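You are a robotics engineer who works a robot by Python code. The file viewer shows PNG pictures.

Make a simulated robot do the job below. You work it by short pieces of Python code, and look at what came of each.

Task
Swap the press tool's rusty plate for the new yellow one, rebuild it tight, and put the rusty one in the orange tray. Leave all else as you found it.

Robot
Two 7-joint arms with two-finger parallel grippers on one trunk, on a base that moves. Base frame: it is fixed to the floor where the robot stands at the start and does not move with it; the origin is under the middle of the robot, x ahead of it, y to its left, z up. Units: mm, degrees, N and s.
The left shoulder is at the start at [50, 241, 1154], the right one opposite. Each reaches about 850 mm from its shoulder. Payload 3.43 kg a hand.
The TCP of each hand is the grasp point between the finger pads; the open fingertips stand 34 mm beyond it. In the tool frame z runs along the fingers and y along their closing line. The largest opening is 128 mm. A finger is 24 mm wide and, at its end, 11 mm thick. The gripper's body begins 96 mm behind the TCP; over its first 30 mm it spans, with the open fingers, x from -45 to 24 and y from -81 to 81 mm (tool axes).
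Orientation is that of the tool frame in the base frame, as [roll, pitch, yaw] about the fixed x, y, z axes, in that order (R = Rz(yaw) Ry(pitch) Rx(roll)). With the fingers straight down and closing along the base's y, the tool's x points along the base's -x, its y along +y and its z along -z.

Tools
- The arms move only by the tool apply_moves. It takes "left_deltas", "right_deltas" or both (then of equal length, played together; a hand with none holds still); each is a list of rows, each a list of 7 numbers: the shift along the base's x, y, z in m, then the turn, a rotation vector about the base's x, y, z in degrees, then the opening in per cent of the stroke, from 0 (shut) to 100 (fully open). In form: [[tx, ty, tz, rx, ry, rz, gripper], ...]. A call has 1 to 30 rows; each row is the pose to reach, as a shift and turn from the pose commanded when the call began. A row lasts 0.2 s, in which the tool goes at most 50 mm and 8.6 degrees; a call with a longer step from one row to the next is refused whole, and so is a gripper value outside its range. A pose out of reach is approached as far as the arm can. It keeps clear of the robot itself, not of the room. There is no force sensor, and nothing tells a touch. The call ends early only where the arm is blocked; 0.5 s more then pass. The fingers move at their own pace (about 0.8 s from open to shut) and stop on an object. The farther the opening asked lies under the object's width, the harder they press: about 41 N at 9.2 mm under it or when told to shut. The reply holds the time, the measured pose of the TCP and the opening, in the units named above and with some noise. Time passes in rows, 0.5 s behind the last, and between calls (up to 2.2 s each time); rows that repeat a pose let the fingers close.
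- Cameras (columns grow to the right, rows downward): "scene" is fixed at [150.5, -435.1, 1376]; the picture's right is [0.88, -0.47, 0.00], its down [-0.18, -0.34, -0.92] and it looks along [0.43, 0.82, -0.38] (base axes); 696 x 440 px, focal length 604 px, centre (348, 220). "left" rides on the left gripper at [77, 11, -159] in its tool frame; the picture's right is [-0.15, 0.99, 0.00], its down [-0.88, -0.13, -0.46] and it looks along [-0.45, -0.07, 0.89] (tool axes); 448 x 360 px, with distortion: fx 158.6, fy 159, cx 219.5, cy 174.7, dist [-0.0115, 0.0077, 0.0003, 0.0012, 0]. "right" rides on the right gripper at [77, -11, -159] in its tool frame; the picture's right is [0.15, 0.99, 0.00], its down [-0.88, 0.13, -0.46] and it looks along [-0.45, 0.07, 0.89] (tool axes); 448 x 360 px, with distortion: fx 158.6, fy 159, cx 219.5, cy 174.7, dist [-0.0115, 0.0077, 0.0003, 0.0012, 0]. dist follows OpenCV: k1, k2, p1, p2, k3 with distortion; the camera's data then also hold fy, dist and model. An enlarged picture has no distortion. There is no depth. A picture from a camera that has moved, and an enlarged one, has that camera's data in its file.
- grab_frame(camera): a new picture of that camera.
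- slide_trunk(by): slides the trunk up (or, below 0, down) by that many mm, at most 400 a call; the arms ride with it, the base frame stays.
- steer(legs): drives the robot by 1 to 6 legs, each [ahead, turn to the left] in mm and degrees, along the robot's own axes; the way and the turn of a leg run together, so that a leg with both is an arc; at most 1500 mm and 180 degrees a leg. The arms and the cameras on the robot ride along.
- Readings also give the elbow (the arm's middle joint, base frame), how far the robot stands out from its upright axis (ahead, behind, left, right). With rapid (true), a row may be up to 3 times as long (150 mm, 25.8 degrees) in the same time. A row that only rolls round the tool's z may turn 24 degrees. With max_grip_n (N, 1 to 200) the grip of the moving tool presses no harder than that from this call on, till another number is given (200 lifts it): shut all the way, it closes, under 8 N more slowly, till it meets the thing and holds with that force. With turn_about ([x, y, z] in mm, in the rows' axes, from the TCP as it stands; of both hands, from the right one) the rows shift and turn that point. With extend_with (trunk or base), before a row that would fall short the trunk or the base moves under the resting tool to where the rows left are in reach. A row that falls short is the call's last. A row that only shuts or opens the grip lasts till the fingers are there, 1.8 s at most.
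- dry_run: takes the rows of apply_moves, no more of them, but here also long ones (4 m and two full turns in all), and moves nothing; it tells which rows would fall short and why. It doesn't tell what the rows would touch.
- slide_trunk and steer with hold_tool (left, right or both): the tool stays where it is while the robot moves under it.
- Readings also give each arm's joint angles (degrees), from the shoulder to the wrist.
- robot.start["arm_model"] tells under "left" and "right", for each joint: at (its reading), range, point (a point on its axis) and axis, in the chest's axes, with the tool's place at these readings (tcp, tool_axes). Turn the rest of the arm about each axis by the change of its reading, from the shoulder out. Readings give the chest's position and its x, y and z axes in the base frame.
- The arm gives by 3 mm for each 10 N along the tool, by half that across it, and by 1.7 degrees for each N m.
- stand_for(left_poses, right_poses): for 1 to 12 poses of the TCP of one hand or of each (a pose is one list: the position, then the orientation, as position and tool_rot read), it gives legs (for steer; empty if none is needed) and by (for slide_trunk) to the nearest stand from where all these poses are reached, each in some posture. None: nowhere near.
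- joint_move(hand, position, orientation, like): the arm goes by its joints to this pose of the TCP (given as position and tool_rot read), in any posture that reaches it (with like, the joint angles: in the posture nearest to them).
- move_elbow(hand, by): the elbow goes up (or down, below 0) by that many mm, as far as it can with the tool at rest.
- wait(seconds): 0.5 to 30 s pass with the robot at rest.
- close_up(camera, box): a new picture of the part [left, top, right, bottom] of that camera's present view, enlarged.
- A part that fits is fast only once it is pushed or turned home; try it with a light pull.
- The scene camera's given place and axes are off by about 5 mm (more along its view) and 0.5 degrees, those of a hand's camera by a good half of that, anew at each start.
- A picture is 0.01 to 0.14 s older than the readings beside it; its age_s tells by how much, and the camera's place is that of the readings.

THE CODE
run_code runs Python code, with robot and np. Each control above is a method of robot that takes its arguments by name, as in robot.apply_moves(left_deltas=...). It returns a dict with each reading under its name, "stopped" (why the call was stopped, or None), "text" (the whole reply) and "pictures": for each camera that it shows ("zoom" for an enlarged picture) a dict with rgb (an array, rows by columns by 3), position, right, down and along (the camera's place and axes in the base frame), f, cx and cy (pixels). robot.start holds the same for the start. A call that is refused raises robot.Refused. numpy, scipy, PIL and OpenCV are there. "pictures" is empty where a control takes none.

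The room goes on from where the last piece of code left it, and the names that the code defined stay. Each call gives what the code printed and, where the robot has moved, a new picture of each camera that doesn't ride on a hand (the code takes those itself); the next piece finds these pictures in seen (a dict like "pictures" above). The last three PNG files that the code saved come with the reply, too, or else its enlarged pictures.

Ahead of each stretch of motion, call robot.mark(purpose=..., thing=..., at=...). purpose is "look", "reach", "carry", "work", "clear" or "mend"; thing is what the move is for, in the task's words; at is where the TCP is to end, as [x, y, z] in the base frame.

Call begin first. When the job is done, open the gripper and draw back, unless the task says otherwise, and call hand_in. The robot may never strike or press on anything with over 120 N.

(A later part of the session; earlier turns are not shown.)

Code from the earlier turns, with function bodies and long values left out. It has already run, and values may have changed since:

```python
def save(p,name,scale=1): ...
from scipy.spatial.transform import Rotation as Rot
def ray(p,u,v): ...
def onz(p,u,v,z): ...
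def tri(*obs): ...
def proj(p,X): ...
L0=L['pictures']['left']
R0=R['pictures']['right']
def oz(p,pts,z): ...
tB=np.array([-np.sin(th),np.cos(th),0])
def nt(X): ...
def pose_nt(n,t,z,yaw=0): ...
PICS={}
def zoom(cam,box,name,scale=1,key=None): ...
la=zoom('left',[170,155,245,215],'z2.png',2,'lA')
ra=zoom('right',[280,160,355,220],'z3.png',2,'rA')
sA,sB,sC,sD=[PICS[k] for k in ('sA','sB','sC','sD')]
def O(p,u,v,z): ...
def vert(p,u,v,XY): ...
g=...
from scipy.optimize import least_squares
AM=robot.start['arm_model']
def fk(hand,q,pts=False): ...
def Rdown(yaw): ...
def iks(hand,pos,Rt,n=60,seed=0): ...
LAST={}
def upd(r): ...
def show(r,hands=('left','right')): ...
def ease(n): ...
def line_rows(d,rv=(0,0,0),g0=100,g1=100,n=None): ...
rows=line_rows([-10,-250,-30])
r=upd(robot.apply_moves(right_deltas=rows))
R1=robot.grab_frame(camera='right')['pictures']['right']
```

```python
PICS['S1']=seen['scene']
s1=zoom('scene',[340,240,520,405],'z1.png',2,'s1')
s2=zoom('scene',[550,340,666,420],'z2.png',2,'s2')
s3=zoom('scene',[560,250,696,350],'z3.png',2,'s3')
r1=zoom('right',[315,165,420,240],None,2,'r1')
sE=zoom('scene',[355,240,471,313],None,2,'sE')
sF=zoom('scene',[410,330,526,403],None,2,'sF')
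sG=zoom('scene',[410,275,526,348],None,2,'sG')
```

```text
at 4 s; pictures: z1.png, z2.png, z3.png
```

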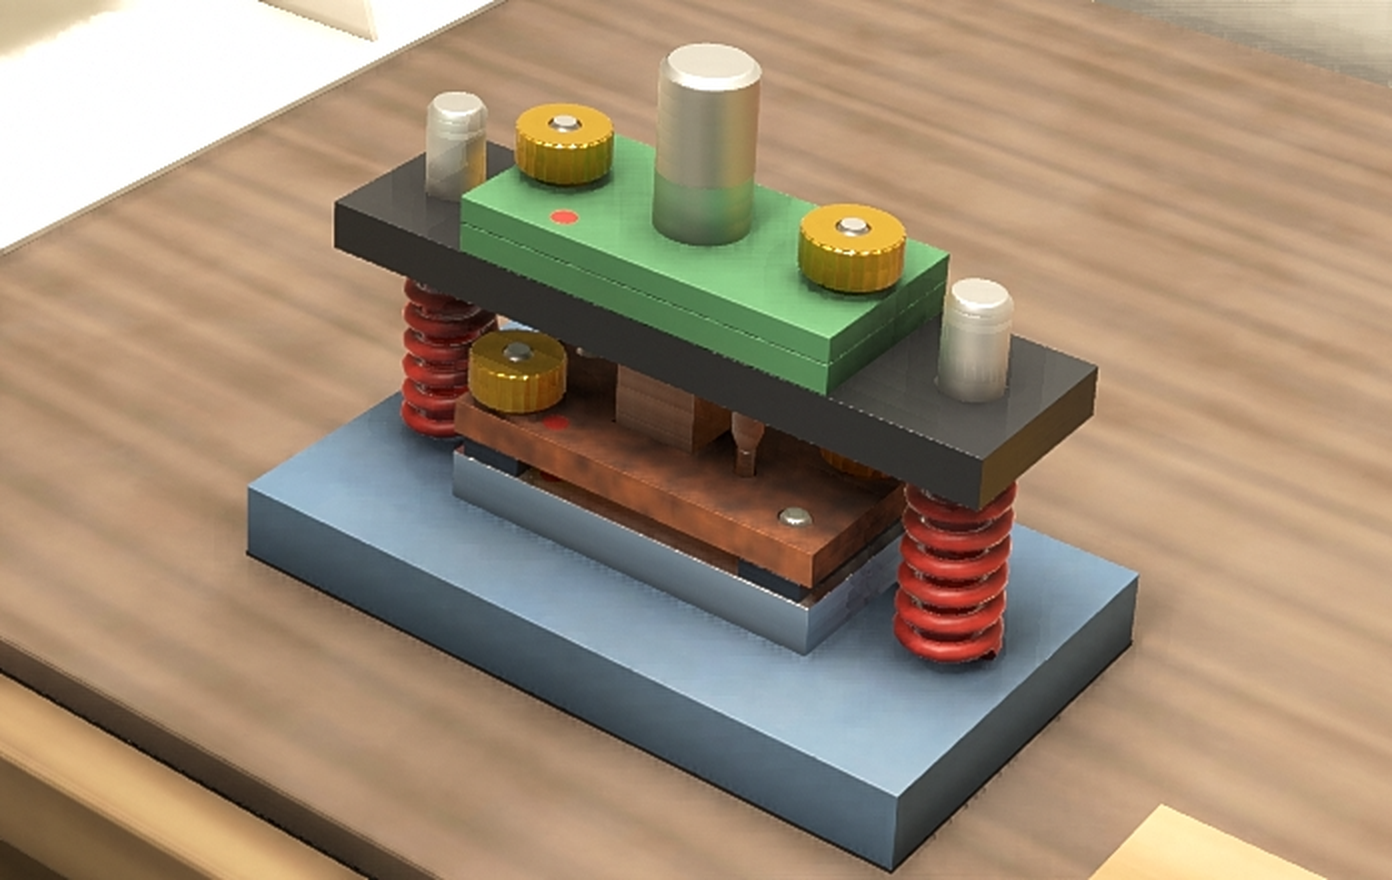

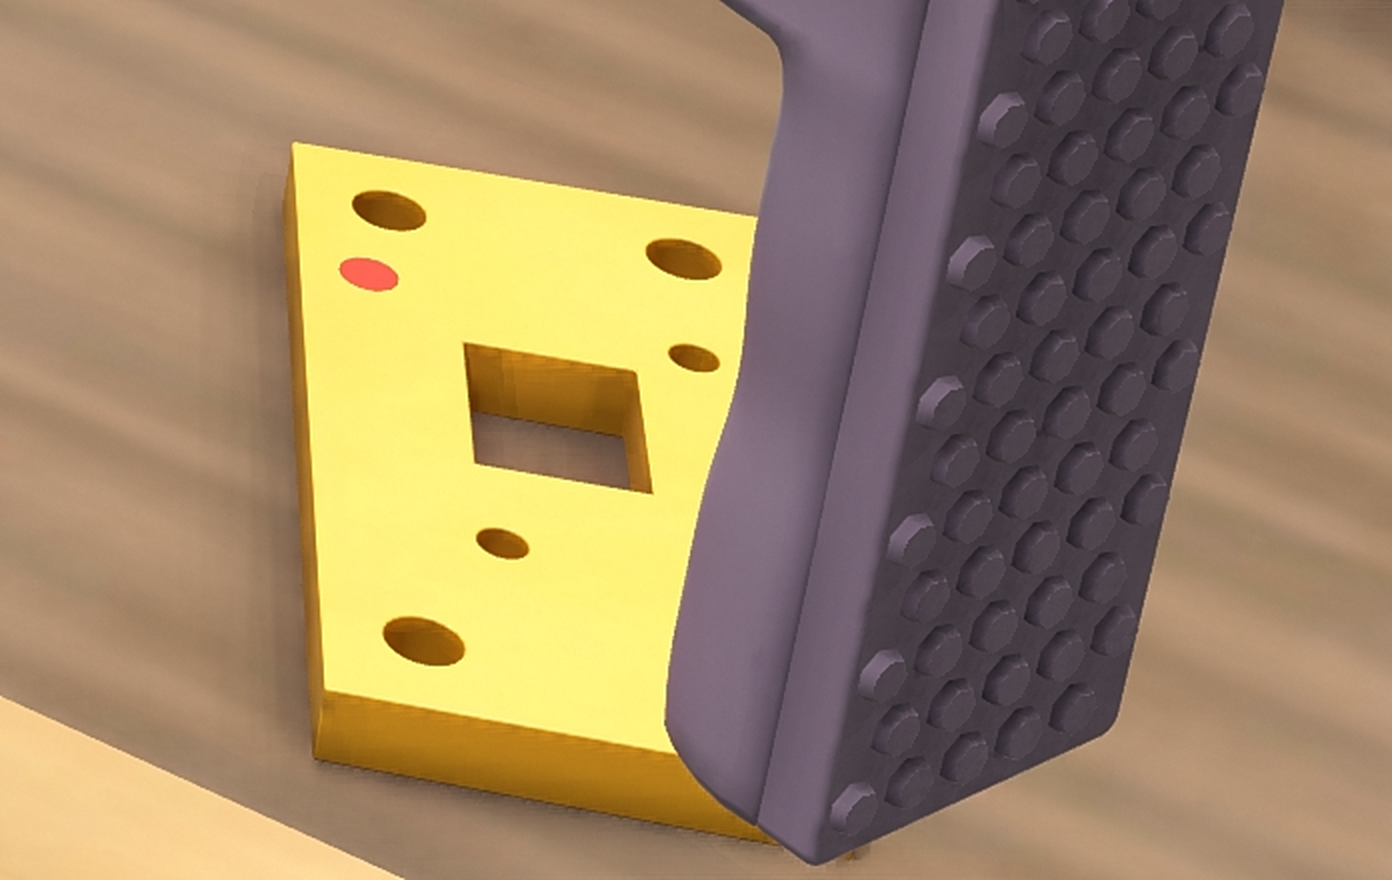

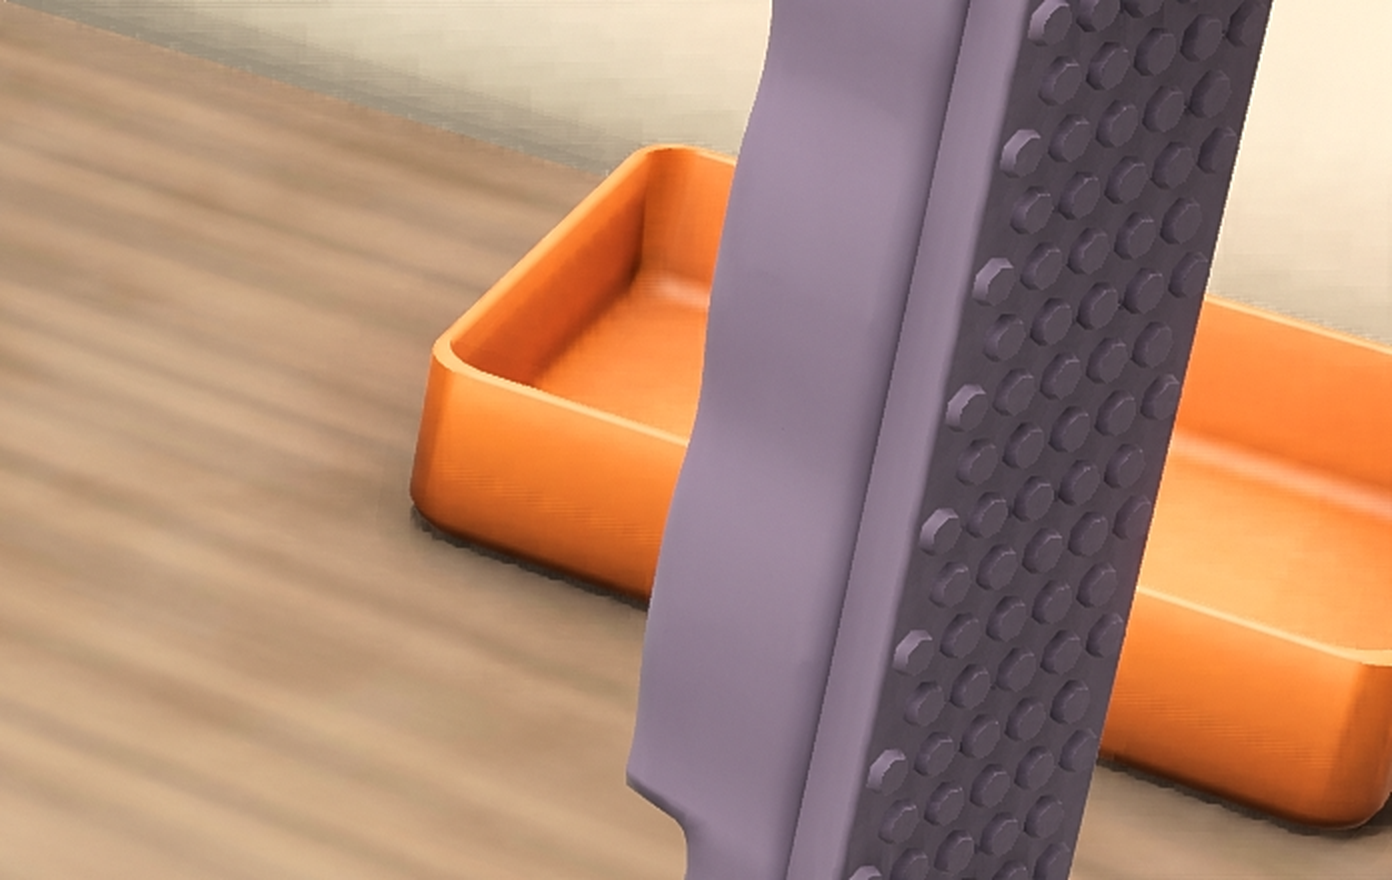

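```python
zm=865.5
print('yellow');P={}
for k,(u,v) in dict(c1=(293,143),c2=(325,689),hA=(389,210),hB=(683,259),hC=(424,641),dot=(368,274),p1=(694,357),p2=(502,543),r1=(464,343),r2=(636,371),r3=(652,493),r4=(474,462)).items():
    P[k]=O(s2,u,v,zm+10)
e=(P['c1']-P['c2']); print('len',np.linalg.norm(e),'heading',np.degrees(np.arctan2(e[1],e[0]))); e/=np.linalg.norm(e); f=np.array([e[1],-e[0],0])
cen=(P['hB']+P['hC'])/2; print('centre',cen,nt(cen))
for k in P: print(k,np.array([(P[k]-cen)@f,(P[k]-cen)@e]))
print('tray',[nt(O(s3,u,v,zm)) for u,v in ((412,520),(1350,835))], 'rim',vert(s3,437,350,O(s3,412,520,zm)))
zr_=vert(s3,437,350,O(s3,412,520,zm))[2]; print([nt(O(s3,u,v,zr_)) for u,v in ((430,355),(655,140),(1375,670))])
print('base',[nt(O(s1,u,v,888)) for u,v in ((248,487),(897,795),(1139,576))])
bc=(O(s1,248,487,888)+O(s1,1139,576,888))/2; print('base centre',bc,nt(bc))
print('shank top',vert(s1,711,61,bc),'shank bottom',vert(s1,703,220,bc))
zg=vert(s1,703,220,bc)[2]
print('green',[nt(O(s1,u,v,zg)) for u,v in ((461,196),(831,337),(948,256))])
g=O(s1,831,337,zg); print('green bottom',vert(s1,827,392,g)); zk=vert(s1,827,392,g)[2]
print('black',[nt(O(s1,u,v,zk)) for u,v in ((335,202),(982,458),(1097,367))], vert(s1,978,509,O(s1,982,458,zk)))
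for zp in (985,988,991): print('pillars',zp,nt(O(s1,457,102,zp)),nt(O(s1,981,293,zp)))
print('nuts top',nt(O(s1,565,123,zg+12)),nt(O(s1,852,227,zg+12)))
print('shank dia',np.linalg.norm(vert(s1,661,70,bc)-vert(s1,762,70,bc)))
```

```text
yellow
len 111.18702508057665 heading 45.03549726877518
centre [747.1  -7.  875.5] [ 697.4 -268.2  875.5]
c1 [-28.5  55.4]
c2 [-28.5 -55.7]
hA [-17.4  43.7]
hB [17.3 43.6]
hC [-17.3 -43.6]
dot [-20.5  28.7]
p1 [16.9 22.6]
p2 [ -7.7 -22.2]
r1 [-9.8 17.3]
r2 [ 9.9 17.5]
r3 [ 9.9 -7.1]
r4 [-10.   -7.1]
tray [array([ 884.5, -180.5,  865.5]), array([ 888.2, -338.2,  865.5])] rim [891.3 141.2 901.1]
[array([ 881.6, -179.6,  901.1]), array([ 997.1, -178.9,  901.1]), array([ 880. , -336.9,  901.1])]
base [array([551.2,  43.4, 888. ]), array([ 554.8, -159.2,  888. ]), array([ 674.9, -159.4,  888. ])]
base centre [594.5 160.4 888. ] [613. -58. 888.]
shank top [ 594.5  160.4 1027.2] shank bottom [594.8 160.2 982.1]
green [array([582.2,  -3.5, 982.1]), array([ 584.4, -114.8,  982.1]), array([ 638.3, -115.1,  982.1])]
green bottom [587.7  97.1 966.8]
black [array([579.9,  37.5, 966.8]), array([ 583.4, -157.9,  966.8]), array([ 638.4, -158. ,  966.8])] [601.9  56.3 952.9]
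pillars 985 [620.4  28.1 985. ] [ 622.4 -133.4  985. ]
pillars 988 [615.6  24.4 988. ] [ 617.6 -135.9  988. ]
pillars 991 [610.7  20.6 991. ] [ 612.7 -138.4  991. ]
nuts top [614.9 -12.4 994.1] [ 615.7 -100.2  994.1]
shank dia 25.21335516253315
at 4 s; pictures: none, as the robot has not moved
```

```python
print('disc',nt(tri((R0,586/2,230/2),(R1,646/2,242/2))[0]))
print('shelf1 corner',tri((R0,658/2,204/2),(R1,714/2,218/2)))
print('mid shelf corner',nt(tri((R0,750/2,210/2),(R1,827/2,228/2))[0]))
print('left tyre front',onz(L0,395/2,102/2,90),'right tyre',onz(R1,496/2,100/2,90))
print('knee',tri((R0,432/2,96/2),(R1,550/2,92/2),(L0,245/2,147/2)))
rp=[pose_nt(597,-14,955),pose_nt(632,-102,955),pose_nt(697,-268,905,24),pose_nt(935,-258,905),pose_nt(935,-258,960)]
lp=[pose_nt(613,-58,1030),pose_nt(613,-58,1130)]
for a,b in ((lp,rp),(None,rp)):
    r=robot.stand_for(left_poses=a,right_poses=b) if a else robot.stand_for(right_poses=b)
    print(r['text'])
    if r.get('legs'):
        x=y=h=0
        for d,t in r['legs']:
            x+=d*np.cos(np.radians(h+t/2));y+=d*np.sin(np.radians(h+t/2));h+=t
        print(nt([x,y,0]),h)
zoom('right',[200,0,400,160],'z1.png',2);zoom('left',[0,0,230,170],'z2.png',2)
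```

```text
disc [538.7 266.8 137.2]
shelf1 corner (array([296.8, 673.9,  93.6]), array([0.1, 0.1]))
mid shelf corner [503.4 500.  486.9]
left tyre front [ 68.4 199.9  90. ] right tyre [  76.8 -188.7   90. ]
knee (array([ 166.5, -119.9,  474.4]), array([25.4, 35.7, 10.8]))
legs: None
by: None
legs: [[0.0, -33.7], [270.4, 0.0], [0.0, 123.7]]
by: 0.0
[ 158.2 -219.3    0. ] 90.0
at 4 s; pictures: scene, z1.png, z2.png
```

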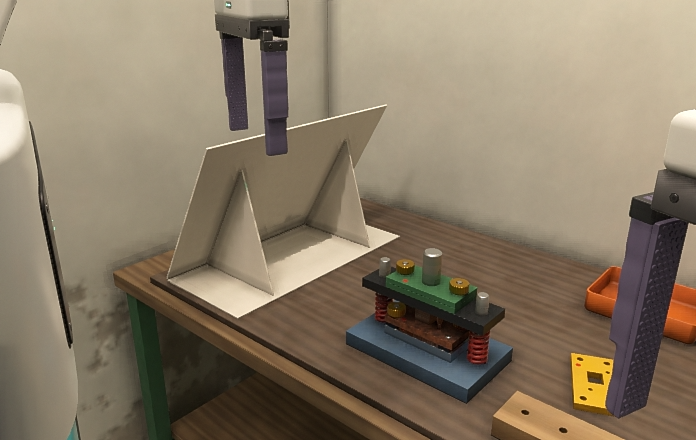

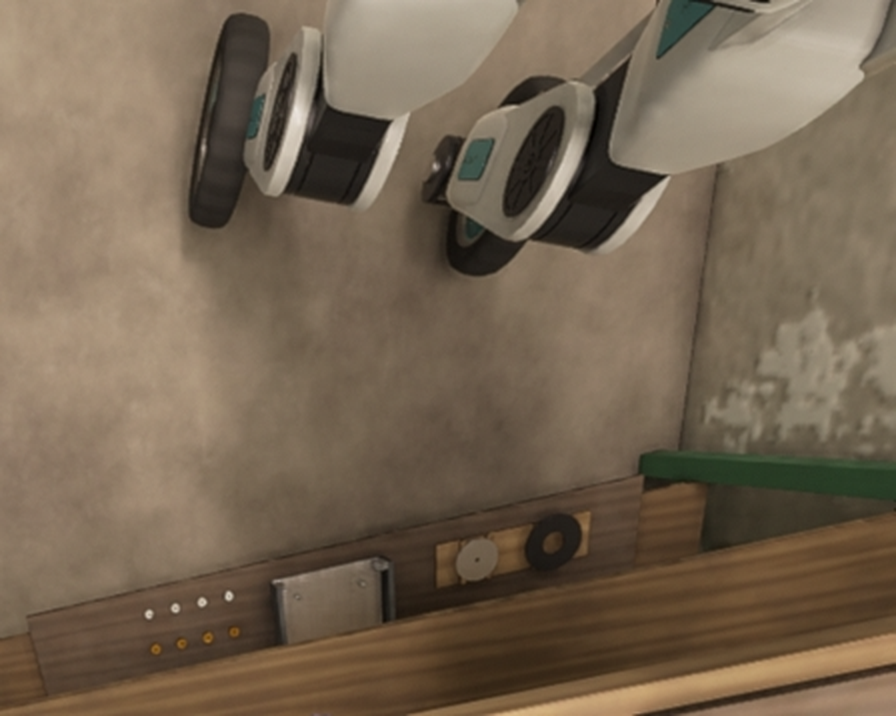

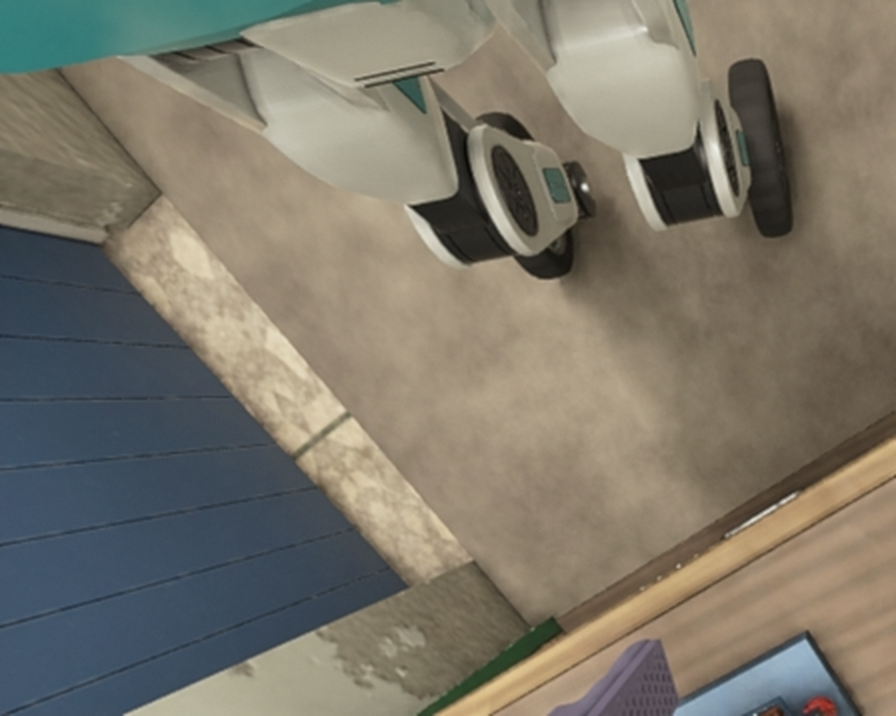

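```python
S1=PICS['S1']
for uv in [(73,345),(45,200),(75,430),(30,122)]:
    o,d=ray(S1,*uv); print('chest front',o+d*(0-o[1])/d[1], o+d*(-60-o[1])/d[1])
def rel(n,t,z,nb=240,tb=-100,h=20,zc=1223):
    a=np.radians(h); dn,dt=n-nb,t-tb
    return np.array([dn*np.cos(a)+dt*np.sin(a),-dn*np.sin(a)+dt*np.cos(a),z-zc])
for hand,pos,yaw in (('left',np.array([365,-10,-9]),-20),('left',rel(613,-58,1030),-20),('left',rel(613,-58,1130),-20),('left',rel(580,130,1130),-20),('right',rel(597,-14,955),-20),('right',rel(632,-102,955),-20),('right',rel(697,-268,902),-20),('right',rel(935,-258,905),-20)):
    print(hand,pos)
    for o in iks(hand,pos,Rdown(yaw),24)[:4]: print('  ',round(o[0],1),o[1],o[2])
```

```text
chest front [ 147.4    0.  1116.4] [ 147.8  -60.  1152.2]
chest front [ 148.5    0.  1232.2] [ 148.8  -60.  1252.1]
chest front [ 136.7    0.  1040.3] [ 138.6  -60.  1086.6]
chest front [ 149.     0.  1285.8] [ 149.2  -60.  1298.2]
left [365 -10  -9]
   28.2 [ 138.5    9.2 -105.5   89.4  -42.2   86.8 -128. ] [258.6 271.9 228.1]
   20.3 [ 128.3   10.7  -93.1   89.2  -52.5   94.7 -121. ] [292.6 279.4 190.2]
   8.6 [ 152.4    2.6 -123.2   88.9  155.4  -78.5   38.4] [203.2 238.6 270.2]
   6.1 [ 112.3    8.9  -73.5   89.2  113.  -108.9   67.4] [334.  270.3 122.5]
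left [ 364.9  -88.1 -193. ]
   21.3 [ 101.9   -1.7  -94.1   90.7  -78.2   85.4 -108.5] [352.9 212.2  62.4]
   21.2 [ 102.    -1.8  -94.2   90.5  -78.    85.4 -108.6] [352.7 211.6  62.9]
   19.2 [ 113.4   -3.8 -105.5   90.6  114.1  -74.1   67.7] [334.9 201.7 117.3]
   3.2 [  76.6   -5.6  -69.    90.5 -104.1  111.8 -109.1] [350.  192.4 -63.9]
left [364.9 -88.1 -93. ]
   20.9 [ 112.7   -2.1  -88.1   84.8  -67.5   92.9 -112.2] [334.9 210.2 119.9]
   20.0 [ 125.1   -3.  -101.6   85.   -53.6   81.6 -118.4] [304.8 205.7 174. ]
   10.2 [ 100.9   -3.8  -75.2   84.7  -80.1  104.8 -108.8] [351.5 201.4  63.2]
   7.9 [ 145.5  -11.7 -124.2   84.9  156.1  -67.3   43.2] [229.3 162.4 241.1]
left [398.2  99.8 -93. ]
   28.2 [ 123.5   29.8 -103.4  105.2  -61.2   86.8 -128.8] [285.  378.2 149.9]
   20.7 [114.2  30.9 -92.3 105.3 112.7 -94.3  54.8] [302.2 383.2 112.7]
   14.2 [ 146.9   18.2 -132.8  105.2  141.3  -67.5   34.8] [224.5 323.9 243.2]
   13.6 [ 105.7   30.5  -82.1  105.2  -72.5  101.4 -122.5] [316.  381.5  77.6]
right [ 364.9  -41.3 -268. ]
   32.0 [  96.9   21.1 -103.1  112.    92.   -77.8  109.9] [ 344.6 -334.6   30.8]
   31.9 [  94.5   21.6 -100.7  112.1   90.5  -80.1  110. ] [ 344.8 -336.9   19.6]
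   17.2 [  75.9   21.9  -81.4  112.  -101.    97.8  -71.6] [ 336.8 -338.3  -69.1]
   12.1 [ 127.2    4.3 -134.9  112.   121.1  -44.1   98.7] [ 305.7 -250.   176.2]
right [ 367.7 -136.  -268. ]
   23.2 [ 92.6  40.2 -99.2 120.8  87.8 -82.5 100.6] [ 299.5 -426.     8. ]
   23.2 [ 112.6   34.2 -121.8  120.8   97.5  -65.    99.8] [ 299.7 -401.1   92.6]
   19.0 [ 118.    31.  -128.   120.8  101.   -59.4   98.8] [ 297.7 -387.2  117.5]
   14.8 [  70.1   39.2  -74.2  120.8 -101.9  100.2  -81.6] [ 289.2 -422.   -80.9]
right [ 372.  -314.2 -321. ]
   24.3 [  56.7   69.6  -68.7  119.7 -104.7   86.7 -111.6] [ 159.  -525.1  -62.8]
   24.3 [ 49.1  68.3 -59.6 119.7  73.6 -89.8  67.6] [ 155.5 -522.6  -78.1]
   24.2 [  50.1   68.4  -60.9  119.8 -106.2   89.4 -112.1] [ 156.2 -522.9  -76.1]
   23.2 [  44.6   67.1  -54.2  119.7 -107.5   91.8 -113. ] [ 153.3 -520.4  -88.2]
right [ 599.  -386.2 -318. ]
   35.8 [ 84.5  38.  -97.3  47.9  93.9 -79.2  29.7] [ 305.  -416.4  -27.1]
   27.9 [ 74.9  37.4 -73.7  47.9  76.5 -87.1  29.1] [ 300.4 -414.2  -61.9]
   21.4 [  87.7   37.5 -105.1   47.9  -80.2   76.6 -150.6] [ 307.2 -414.6  -15.7]
   19.7 [  70.    35.8  -61.1   47.9 -113.1   91.2 -152.3] [ 299.2 -408.2  -80.4]
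at 4 s; pictures: none, as the robot has not moved
```

```python
robot.mark(purpose='reach',thing='top of the press tool',at=[365,-10,1218])
try:
    r=upd(robot.joint_move(hand='left',position=[365,-10,1218],orientation=[180,0,160],like=[130,10,-95,89,130,-93,57])); print(r['text'])
except robot.Refused as e: print('refused',e)
```

```text
refused it found no way there; nothing moved
at 4 s; pictures: scene
```

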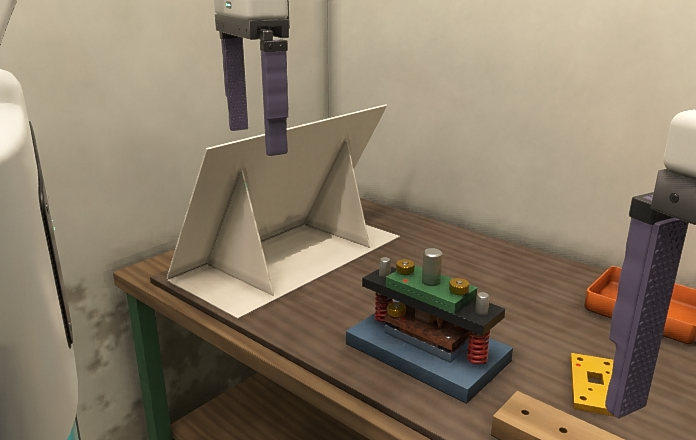

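```python
q0=np.array(LAST['left_joint angles']); T0=fk('left',q0)[0]
def segd(P,A,B):
    d=B-A; s=np.clip((P-A)@d/(d@d+1e-9),0,1); return np.linalg.norm(P-A-s*d)
def evalpath(q1):
    T1=fk('left',q1)[0]; Ps=[fk('left',q0+(q1-q0)*s)[0] for s in np.linspace(0,1,21)]
    return max(segd(P,T0,T1) for P in Ps), min(P[2] for P in Ps)-min(T0[2],T1[2]), max(P[1] for P in Ps), Ps[10]
res=[]
for pos in ([365,-10,-9],[365,100,-9],[365,200,-9],[330,100,-120],[400,100,-120],[365,200,-150],[300,200,-200],[300,330,-100]):
    for o in iks('left',np.array(pos,float),Rdown(-20),16):
        e=evalpath(o[1]); res.append((e[0],e[1],e[2],pos,o[0],o[1],e[3]))
res.sort(key=lambda r:r[0]+max(0,-r[1]-50))
for r in res[:40]: print(round(r[0]),round(r[1]),round(r[2]),r[3],round(r[4]),r[5],r[6])
```

```text
5 0 290 [365, 200, -9] 1 [-18.  145.7  42.6 108.1 142.5 -83.3  25.3] [382.7 241.5  -5.3]
5 0 290 [365, 200, -9] 2 [-19.1 144.8  44.1 108.1 141.5 -84.1  26.4] [382.9 242.   -5.4]
6 0 330 [300, 330, -100] 13 [ -26.7  102.2   52.3  129.1  114.7 -101.8   29.7] [346.4 317.  -56.1]
16 0 290 [365, 200, -150] 0 [-28.3 147.   33.6 122.4 129.9 -59.7  32.3] [394.4 237.  -78.7]
20 0 290 [330, 100, -120] 1 [-59.3 146.4  81.4 121.2 116.3 -84.8  64.4] [383.3 195.5 -67.9]
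29 0 290 [300, 200, -200] 6 [-35.9 137.   39.6 138.  111.9 -59.6  51.8] [ 376.4  245.5 -112.2]
104 -1 415 [300, 330, -100] 1 [  85.4   78.1  -54.1  129.1  110.3 -114.5   35.2] [296.3 413.7 -55.8]
111 -2 422 [300, 330, -100] 4 [ 102.5   79.8  -72.8  129.2  111.4 -110.9   33.7] [293.9 418.4 -59. ]
132 0 405 [365, 200, -150] 22 [ 133.2   47.1 -122.6  122.4  114.8  -77.1   44.1] [ 370.7  331.3 -115.4]
135 -47 412 [365, 200, -9] 4 [ 118.2   46.4  -80.6  108.1  119.5 -110.9   48.9] [347.1 377.1 -52.1]
129 -57 410 [365, 100, -9] 2 [ 109.9   27.8  -70.4  102.5  115.3 -112.9   63. ] [369.6 355.1 -64.4]
137 -49 412 [365, 200, -9] 1 [ 113.2   45.6  -74.3  108.1  117.7 -114.1   50.8] [344.2 381.1 -52.9]
130 -59 410 [365, 100, -9] 1 [ 108.4   27.3  -68.6  102.5  114.5 -114.1   63.7] [368.5 356.8 -65.7]
139 -6 414 [400, 100, -120] 21 [108.4  31.4 -90.1 107.  107.8 -94.4  56.3] [ 387.2  347.2 -116. ]
142 -17 402 [330, 100, -120] 4 [  88.9   29.6  -65.   121.2  102.4 -111.2   73.7] [ 345.   345.7 -122.5]
145 -20 403 [330, 100, -120] 2 [  86.8   28.7  -62.8  121.2  101.5 -113.3   74.2] [ 342.7  347.8 -124.7]
146 0 405 [300, 200, -200] 6 [ 99.1  57.7 -91.  138.   98.2 -90.8  60.4] [ 326.1  365.6 -140.9]
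132 -66 417 [365, -10, -9] 6 [ 112.3    8.9  -73.5   89.2  113.  -108.9   67.4] [408.9 332.2 -74.5]
155 -26 423 [400, 100, -120] 7 [  92.4   29.1  -71.2  107.    98.2 -108.4   59.6] [ 371.9  372.1 -128. ]
156 -4 416 [365, 200, -150] 11 [  91.6   51.3  -74.2  122.4  100.1 -103.8   52.4] [ 340.   388.  -117.9]
157 -29 424 [400, 100, -120] 4 [  90.3   28.4  -68.6  107.    96.8 -110.5   59.9] [ 369.7  375.1 -129.9]
158 -3 406 [300, 200, -200] 1 [  62.7   50.1  -51.5  138.    90.6 -113.9   62.2] [ 303.6  384.3 -147. ]
160 -8 417 [365, 200, -150] 6 [  84.5   49.7  -66.   122.4   97.8 -108.6   53.2] [ 335.7  392.6 -119.2]
139 -77 422 [365, -10, -9] 0 [ 106.3    6.7  -66.1   89.2  107.5 -115.    69.8] [403.9 342.4 -85.6]
246 0 436 [300, 200, -200] 6 [  81.5   56.2  -72.   138.   -85.1  100.8 -118.5] [518.4 299.5 140.5]
253 0 467 [300, 200, -200] 6 [ 104.9   57.4  -97.3  138.   -80.6   87.7 -120.1] [532.7 331.  127.7]
278 0 330 [300, 330, -100] 15 [  -8.8  107.3   31.4  129.1  -62.7   95.4 -153.4] [526.  167.8 201.8]
286 0 330 [300, 330, -100] 14 [ -23.4  102.8   48.6  129.1  -65.   100.9 -150.7] [513.  148.1 209. ]
287 0 485 [330, 100, -120] 22 [ 109.6   34.   -86.9  121.2  -68.8   93.4 -111.8] [549.3 353.3 187.4]
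288 0 478 [330, 100, -120] 16 [ 102.3   33.3  -79.2  121.2  -71.9   99.4 -109.7] [541.7 347.7 192.6]
288 0 302 [365, 200, -150] 0 [ -28.3  147.    33.6  122.4  -50.1   59.7 -147.6] [594.6 125.2 110.3]
289 0 459 [365, 200, -150] 5 [  83.1   49.2  -64.4  122.4  -82.7  109.6 -126.6] [526.1 345.  190.4]
314 0 292 [365, 200, -150] 9 [ -56.8  129.6   69.2  122.4  -69.5   84.  -132.9] [553.3  64.4 138.9]
318 0 524 [400, 100, -120] 22 [ 109.9   31.4  -91.8  107.   -71.3   93.2 -124.1] [581.7 408.  164.6]
319 0 519 [400, 100, -120] 17 [ 103.7   31.2  -84.5  107.   -75.    98.4 -122.5] [574.2 404.4 173. ]
329 0 292 [365, 200, -9] 0 [ -16.7  147.    40.5  108.1  -36.1   82.3 -156.1] [572.4 102.7 226.4]
329 0 292 [365, 200, -9] 0 [ -16.7  146.9   40.6  108.2  -36.2   82.2 -156. ] [572.2 102.7 226.5]
337 0 290 [330, 100, -120] 0 [ -55.2  147.    77.   121.2  -61.6   81.5 -117.3] [523.   -7.8 152.6]
338 0 524 [365, 100, -9] 20 [ 132.6   29.7  -98.4  102.4  -51.3   95.3 -128.2] [559.9 417.  239.5]
341 0 513 [365, 200, -9] 13 [ 133.5   46.3  -99.7  108.1  -54.7  101.7 -137.1] [526.5 418.1 258.3]
at 4 s; pictures: none, as the robot has not moved
```

```python
def iklike(hand,pos,Rt,like,w=0.02):
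    lo,hi=np.array(AM[hand]['range']).T
    def f(q):
        T,R=fk(hand,q); return np.r_[T-pos,200*Rot.from_matrix(R@Rt.T).as_rotvec(),w*(q-like)]
    return least_squares(f,np.clip(like,lo+.1,hi-.1),bounds=(lo,hi)).x
def world(P,b):
    a=np.radians(b[2]); return np.array([b[0]+P[0]*np.cos(a)-P[1]*np.sin(a),b[1]+P[0]*np.sin(a)+P[1]*np.cos(a),P[2]+1223])
for pos,like in (([365,-10,-5],[130,10,-95,89,130,-93,57]),([365,-10,-5],[145,6,-113,89,145,-82,45]),([365,-10,-60],[132,8,-105,89,132,-82,55])):
    q1=iklike('left',np.array(pos,float),Rdown(-20),np.array(like,float)); print(pos,q1,evalpath(q1))
    for s in np.linspace(0,1,9):
        T,R,P=fk('left',q0+(q1-q0)*s,True); print('   ',T,'tilt',round(np.degrees(np.arccos(-R[2,2]))),'here',nt(world(T+34*R[:,2],(0,0,0))),'elb',nt(world(P[3],(0,0,0))),'| leg1',nt(world(T+34*R[:,2],(130,-20,-17))),nt(world(P[3],(130,-20,-17))))
```

```text
[365, -10, -5] [130.6  10.5 -95.4  88.6 129.8 -93.6  57.5] (np.float64(116.6421584178954), np.float64(-37.35814039860037), np.float64(404.4275948720632), array([419.8, 295.7, -42.3]))
    [396.  290.3  -8.3] tilt 0 here [ 472.6  133.2 1180.7] elb [ 307.4  381.6 1411.4] | leg1 [ 605.6  -75.1 1180.7] [ 520.3  210.8 1411.4]
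    [380.6 373.8   4.6] tilt 14 here [ 488.7  209.  1194.6] elb [ 257.4  454.  1365.4] | leg1 [ 643.2   -7.3 1194.6] [ 493.7  294.6 1365.4]
    [373.6 404.4 -16.7] tilt 29 here [ 492.6  231.3 1176.7] elb [ 241.5  491.3 1288.8] | leg1 [ 653.5   12.9 1176.7] [ 489.4  334.9 1288.8]
    [391.8 375.2 -41.6] tilt 44 here [ 496.5  190.6 1157. ] elb [ 267.6  487.4 1213.5] | leg1 [ 645.3  -27.2 1157. ] [ 513.1  323.6 1213.5]
    [419.8 295.7 -42.3] tilt 54 here [ 489.2  103.7 1160.5] elb [ 324.8  445.8 1171. ] | leg1 [ 612.9 -108.2 1160.5] [ 555.7  267.1 1171. ]
    [428.9 189.6 -18.7] tilt 54 here [ 454.6    3.4 1184.3] elb [ 388.   378.  1180.2] | leg1 [ 550.5 -193.9 1184.3] [ 596.3  183.7 1180.2]
    [407.8  87.1   4.8] tilt 44 here [ 396.5  -78.8 1203.4] elb [ 427.8  299.2 1240.1] | leg1 [ 470.9 -255.5 1203.4] [ 611.4   96.8 1240.1]
    [375.5  15.3   6.6] tilt 25 here [ 345.7 -126.1 1198.8] elb [ 422.2  223.8 1330.8] | leg1 [ 408.5 -286.  1198.8] [ 583.9   26.3 1330.8]
code17:12: RuntimeWarning: invalid value encountered in arccos
  T,R,P=fk('left',q0+(q1-q0)*s,True); print('   ',T,'tilt',round(np.degrees(np.arccos(-R[2,2]))),'here',nt(world(T+34*R[:,2],(0,0,0))),'elb',nt(world(P[3],(0,0,0))),'| leg1',nt(world(T+34*R[:,2],(130,-20,-17))),nt(world(P[3],(130,-20,-17))))
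Traceback (most recent call last):
  File "code17", line 12, in <module>
    T,R,P=fk('left',q0+(q1-q0)*s,True); print('   ',T,'tilt',round(np.degrees(np.arccos(-R[2,2]))),'here',nt(world(T+34*R[:,2],(0,0,0))),'elb',nt(world(P[3],(0,0,0))),'| leg1',nt(world(T+34*R[:,2],(130,-20,-17))),nt(world(P[3],(130,-20,-17))))
                                                             ~~~~~^^^^^^^^^^^^^^^^^^^^^^^^^^^^^^^^
ValueError: cannot convert float NaN to integer
at 4 s; pictures: none, as the robot has not moved
```

```python
print('left wall floor',[nt(onz(R1,u/2,v/2,0)) for u,v in ((720,70),(704,195))],[nt(onz(R0,u/2,v/2,0)) for u,v in ((662,20),(653,185))])
print('door floor',[nt(onz(R1,u/2,v/2,0)) for u,v in ((240,5),(325,235),(283,5),(365,235))])
o,d=ray(R1,25/2,335/2); s=(-830-o@tB)/(d@tB); print('handle plate',nt(o+s*d))
def segseg(A,B,C,D):
    ss=np.linspace(0,1,15)[:,None]; return min(segd(P,C,D) for P in A+(B-A)*ss)
top=(np.array([490,267,1135.]),np.array([900,267,1135.])); side=(np.array([490,267,1135.]),np.array([487,420,869.]))
def clear(q,b,hand='left'):
    T,R,P=fk(hand,q,True); W=lambda X:nt(world(X,b))
    caps=[(P[1],P[3],60),(P[3],P[5],55),(P[5],T-110*R[:,2],60),(T+R@[0,75,34],T+R@[0,75,-126],22),(T+R@[0,-75,34],T+R@[0,-75,-126],22),(T+R@[77,11,-159],T+R@[77,11,-160],35)]
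    cs=min(min(segseg(W(a),W(c),*top),segseg(W(a),W(c),*side))-r for a,c,r in caps)
    tmax=max(max(W(a)[1],W(c)[1])+r for a,c,r in caps); tmin=min(min(W(a)[1],W(c)[1])-r for a,c,r in caps)
    return cs,tmax,tmin
def legs_end(legs,b=(0,0,0)):
    x,y,h=b
    for d,t in legs:
        c=d*np.sinc(np.radians(t/2)/np.pi); x+=c*np.cos(np.radians(h+t/2)); y+=c*np.sin(np.radians(h+t/2)); h+=t
    return x,y,h
q1=iklike('left',np.array([365,-10,-5.]),Rdown(-20),np.array([140,8,-107,89,140,-86,50.])); print(q1,evalpath(q1))
qr=np.array(LAST['right_joint angles'])
for leg in ([0,0],[0,-10],[0,-20],[0,-35],[0,-45],[60,-30],[120,-35],[80,-40],[150,-30],[200,-25]):
    b=legs_end([leg]); c=np.array([clear(q0+(q1-q0)*s,b) for s in np.linspace(0,1,17)])
    print(leg,nt([b[0],b[1],0]),'stand',c[:,0].min().round(),'tmax',c[:,1].max().round(),'right tmin',clear(qr,b,'right')[2].round())
```

```text
left wall floor [array([ 68.6, 535. ,   0. ]), array([443.4, 548.1,   0. ])] [array([ 12. , 542.9,   0. ]), array([461. , 560.1,   0. ])]
door floor [array([-399.5, -922.1,    0. ]), array([ 279.3, -912.1,    0. ]), array([-373.4, -794.1,    0. ]), array([ 313.2, -755.2,    0. ])]
handle plate [ 248.5 -830.  1069.2]
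[ 140.4    8.6 -107.4   88.6  139.9  -86.4   50.3] (np.float64(108.07000320661453), np.float64(-26.107290244486077), np.float64(396.20087414125294), array([421.7, 269.5, -25.4]))
[0, 0] [0. 0. 0.] stand -18.0 tmax 554.0 right tmin -597.0
[0, -10] [0. 0. 0.] stand 17.0 tmax 504.0 right tmin -592.0
[0, -20] [0. 0. 0.] stand -15.0 tmax 441.0 right tmin -598.0
[0, -35] [0. 0. 0.] stand 16.0 tmax 326.0 right tmin -596.0
[0, -45] [0. 0. 0.] stand 78.0 tmax 238.0 right tmin -580.0
[60, -30] [ 48.3 -34.4   0. ] stand 10.0 tmax 332.0 right tmin -635.0
[120, -35] [ 93.1 -72.7   0. ] stand 63.0 tmax 253.0 right tmin -668.0
[80, -40] [ 59.6 -50.9   0. ] stand 82.0 tmax 232.0 right tmin -638.0
[150, -30] [120.7 -86.1   0. ] stand 42.0 tmax 280.0 right tmin -687.0
[200, -25] [ 166.4 -108.1    0. ] stand 31.0 tmax 297.0 right tmin -710.0
at 4 s; pictures: none, as the robot has not moved
```

```python
robot.mark(purpose='reach',thing='top of the press tool',at=[594,160,1210])
r=upd(robot.steer(legs=[[80,-40]])); print(r['text'])
b=r['robot x, y, heading']; ch=np.array(r['chest position']); ax=np.array(r['chest axes'])
tgt=ch+np.array([365,-10,-5])@ax; hd=np.degrees(np.arctan2(ax[0][1],ax[0][0]))
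c=np.array([clear(q0+(q1-q0)*s,(ch[0],ch[1],hd)) for s in np.linspace(0,1,17)]); print(tgt,hd,c[:,0].min(),c[:,1].max())
if r['stopped'] is None and c[:,0].min()>55:
    try:
        r=upd(robot.joint_move(hand='left',position=[float(v) for v in tgt],orientation=[180,0,float(160+hd)],like=[float(v) for v in q1])); print(r['text'])
    except robot.Refused as e: print('refused',e)
```

```text
clock: 6.3
left_position: [564.6, -57.4, 1214.2]
left_tool_rot: [180.0, 0.0, 140.2]
left_finger_gap: 128.0
left_joint angles: [-25.4, 131.1, 47.4, 101.5, 128.8, -95.0, 38.9]
left_elbow: [491.7, 232.5, 1409.7]
right_position: [196.3, -543.8, 1176.2]
right_tool_rot: [180.0, 0.0, 140.2]
right_finger_gap: 128.0
right_joint angles: [119.0, 58.9, -93.0, 98.9, -71.2, 109.0, -137.2]
right_elbow: [-85.8, -539.9, 1307.6]
trunk travel left (down, up): [-394.0, 7.0]
robot x, y, heading: [71.1, -27.2, -39.9]
stands out: [473.0, 280.0, 539.0, 560.0]
chest position: [74.3, -25.9, 1223.1]
chest axes: [[0.7677, -0.6408, -0.0001], [0.6408, 0.7677, 0.0002], [-0.0001, -0.0002, 1.0]]
[ 348.1 -267.5 1218.1] -39.85178800510274 80.2745845847517 233.85961903792773
refused it found no way there; nothing moved
at 6 s; pictures: scene
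```

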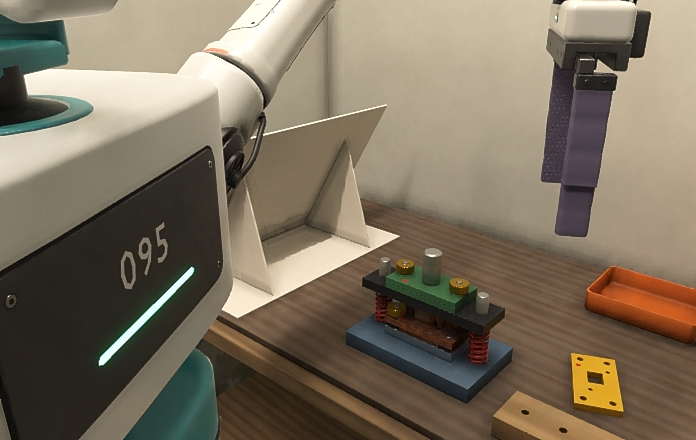

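```python
PICS['S2']=seen['scene']
s4=zoom('scene',[545,345,661,420],'z1.png',2,'s4')
s5=zoom('scene',[570,260,696,345],None,2,'s5')
L2=robot.grab_frame(camera='left')['pictures']['left']; PICS['L2']=L2; save(L2,'l.png',2)
cands=[([365,-10,-5],-20,[125,11,-88,89,125,-98,61]),([365,-10,-70],-20,[120,10,-97,92,120,-88,63]),([365,60,-70],-20,[120,24,-97,100,120,-88,58]),
       ([380,100,-110],-20,[112,31,-93,108,110,-92,55]),([380,100,-110],0,[112,31,-93,108,110,-92,75]),([365,180,-120],0,[120,45,-104,118,112,-90,65])]
done=False
for pos,yaw,like in cands:
    q1=iklike('left',np.array(pos,float),Rdown(yaw),np.array(like,float))
    c=np.array([clear(q0+(q1-q0)*s,(ch[0],ch[1],hd)) for s in np.linspace(0,1,17)]); e=evalpath(q1)
    print(pos,yaw,q1,'dev',round(e[0]),round(e[1]),'stand',c[:,0].min().round())
    if c[:,0].min()<45: continue
    tgt=ch+np.array(pos)@ax
    try:
        r=upd(robot.joint_move(hand='left',position=[float(v) for v in tgt],orientation=[180,0,float(180+yaw+hd)],like=[float(v) for v in q1])); print(r['text']); done=True; break
    except robot.Refused as e: print('refused',e)
```

```text
[365, -10, -5] -20 [125.   10.7 -88.5  88.6 124.5 -98.1  60.9] dev 121 -45 stand 78.0
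refused it found no way there; nothing moved
[365, -10, -70] -20 [122.1  11.9 -94.8  96.6 121.4 -88.8  63. ] dev 117 -6 stand 78.0
refused it found no way there; nothing moved
[365, 60, -70] -20 [123.   24.6 -95.9 105.9 120.9 -89.9  59.7] dev 115 -5 stand 82.0
refused it found no way there; nothing moved
[380, 100, -110] -20 [113.1  32.2 -92.5 110.5 111.7 -92.4  58.4] dev 129 -1 stand 80.0
refused it found no way there; nothing moved
[380, 100, -110] 0 [113.1  32.2 -92.5 110.5 111.7 -92.4  78.3] dev 129 -1 stand 80.0
refused it found no way there; nothing moved
[365, 180, -120] 0 [ 121.5   47.2 -103.1  119.6  113.4  -88.9   69.8] dev 132 0 stand 81.0
clock: 11.5
left_position: [470.6, -122.0, 1102.3]
left_tool_rot: [179.9, 0.1, 140.1]
left_finger_gap: 128.0
left_joint angles: [118.7, 47.7, -99.7, 119.9, 112.3, -90.9, 70.6]
left_elbow: [557.6, 169.5, 1326.5]
right_position: [196.3, -543.6, 1176.4]
right_tool_rot: [180.0, 0.0, 140.1]
right_finger_gap: 128.0
right_joint angles: [119.4, 58.9, -93.5, 98.9, -71.1, 108.8, -137.3]
right_elbow: [-85.9, -539.1, 1309.4]
trunk travel left (down, up): [-394.0, 7.0]
robot x, y, heading: [71.2, -27.3, -39.9]
stands out: [473.0, 280.0, 520.0, 560.0]
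chest position: [74.5, -25.6, 1223.1]
chest axes: [[0.7675, -0.641, 0.0001], [0.641, 0.7675, -0.0001], [0.0, 0.0001, 1.0]]
at 12 s; pictures: scene, z1.png, l.png
```

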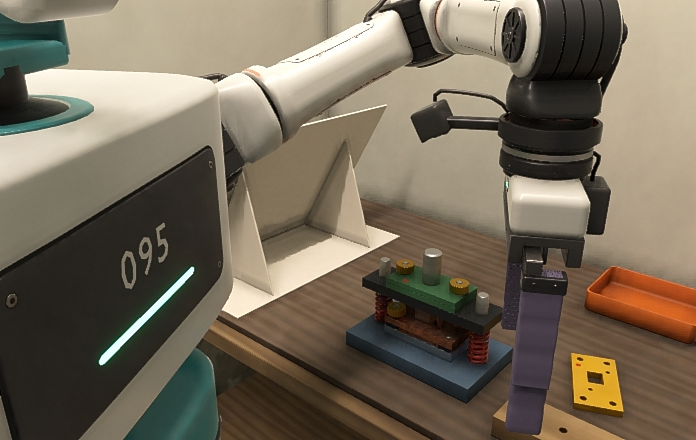

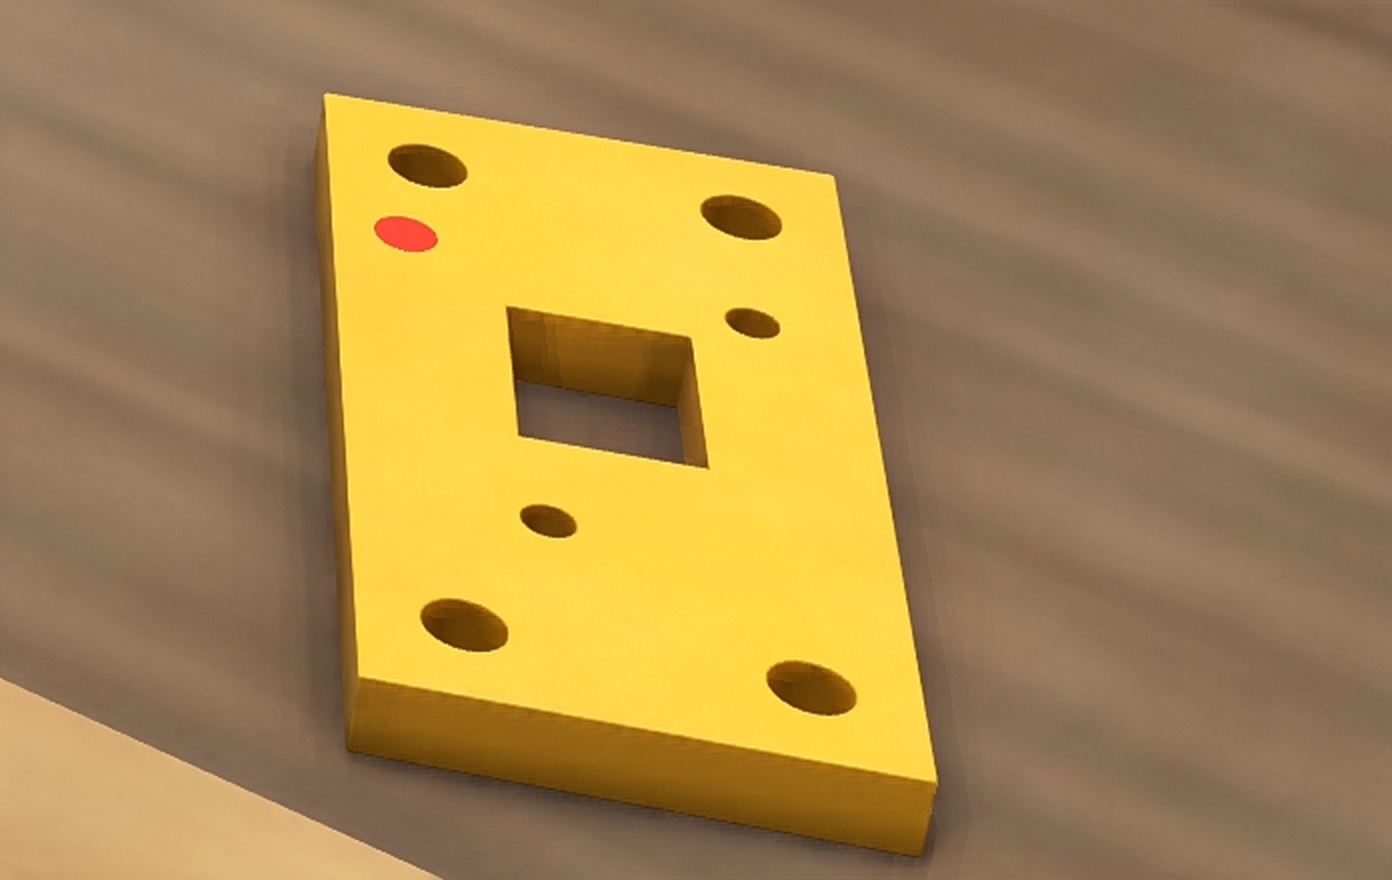

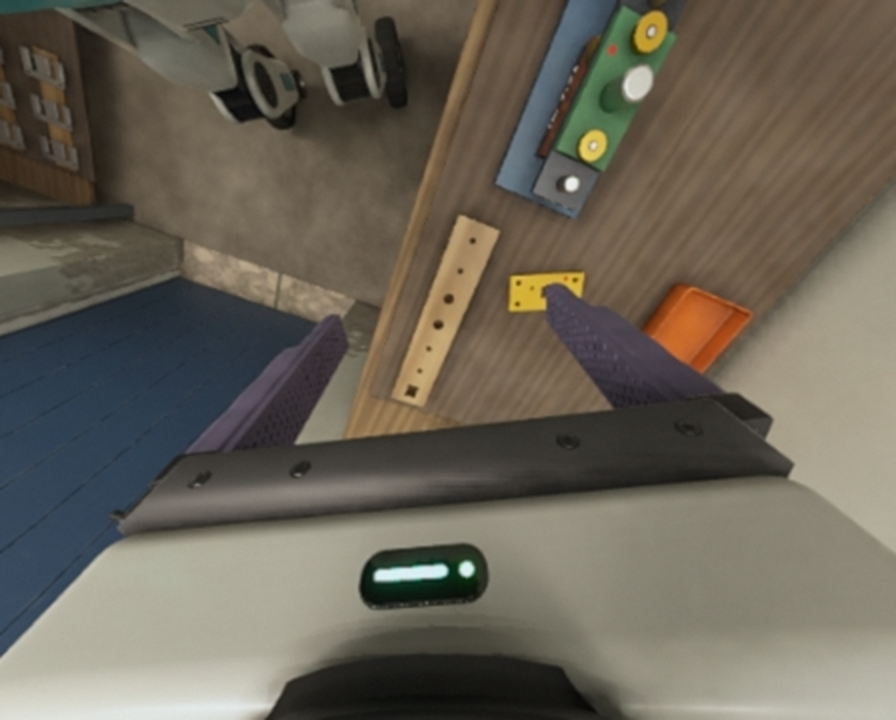

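```python
L3=robot.grab_frame(camera='left')['pictures']['left']; PICS['L3']=L3
np.set_printoptions(precision=2,suppress=True,linewidth=160)
def tool_from_cam(p,hand):
    s=1 if hand=='left' else -1
    Rc=np.array([p['right'],p['down'],p['along']]).T
    return Rc,np.array(p['position'])
for key,hand,pos,rot in (('L0','left',[396.2,290.2,1144.8],[180,0,-180]),('L2','left',[564.6,-57.4,1214.2],[180,0,140.2]),('L3','left',[470.6,-122,1102.3],[179.9,.1,140.1]),('R0','right',[435.9,-69.5,1134.7],[180,0,180]),('R1','right',[425.5,-318.4,1174.7],[179.9,0,180])):
    Rt=Rot.from_euler('xyz',rot,degrees=True).as_matrix(); Rc,c=tool_from_cam(PICS[key],hand)
    print(key,Rt.T@(c-pos),(Rt.T@Rc).T.ravel()*100)
print(proj(L3,[[594,160,950]]))
u,v=proj(L3,[[594,160,950]])[0]
l3=zoom('left',[u-60,max(0,v-55),u+60,v+55],'z1.png',2,'l3')
save(PICS['r1'],'z2.png',2); save(L3,'l.png',2)
```

```text
L0 [  76.7   11.5 -159. ] [-14.67  98.91   0.09 -88.03 -13.02 -45.63 -45.12  -6.77  88.98]
L2 [  77.27    9.94 -159.2 ] [-14.74  98.9    0.04 -88.04 -13.11 -45.57 -45.07  -6.76  89.01]
L3 [  76.67   10.63 -161.12] [-14.71  98.91  -0.11 -88.02 -13.14 -45.62 -45.14  -6.62  88.99]
R0 [  78.7  -11.1 -160.5] [ 14.62  98.92   0.04 -88.1   13.04 -45.49 -45.01   6.62  89.06]
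R1 [  77.8   -12.32 -161.22] [ 14.78  98.9    0.04 -88.11  13.19 -45.41 -44.92   6.66  89.1 ]
[[394.09  56.62]]
Traceback (most recent call last):
  File "code21", line 13, in <module>
    l3=zoom('left',[u-60,max(0,v-55),u+60,v+55],'z1.png',2,'l3')
  File "code6", line 5, in zoom
    z=robot.close_up(camera=cam,box=[float(b) for b in box])['pictures']['zoom']
      ~~~~~~~~~~~~~~^^^^^^^^^^^^^^^^^^^^^^^^^^^^^^^^^^^^^^^^
Refused: 454.08841459922814 is not a number from 0 to 448
at 12 s; pictures: none, as the robot has not moved
```

```python
SZ={'scene':(696,440),'left':(448,360),'right':(448,360)}
def zoomat(cam,X,half,name=None,key=None,scale=2,p=None):
    p=p or robot.grab_frame(camera=cam)['pictures'][cam]
    u,v=proj(p,[X])[0]; W,H=SZ[cam]; hv=half*H/W
    u=np.clip(u,half,W-half); v=np.clip(v,hv,H-hv)
    return zoom(cam,[u-half,v-hv,u+half,v+hv],name,scale,key)
l3=zoomat('left',[594,160,950],68,'z1.png','l3')
save(PICS['r1'],'z2.png',2); save(L3,'l.png',2)
```

```text
at 12 s; pictures: z1.png, z2.png, l.png
```

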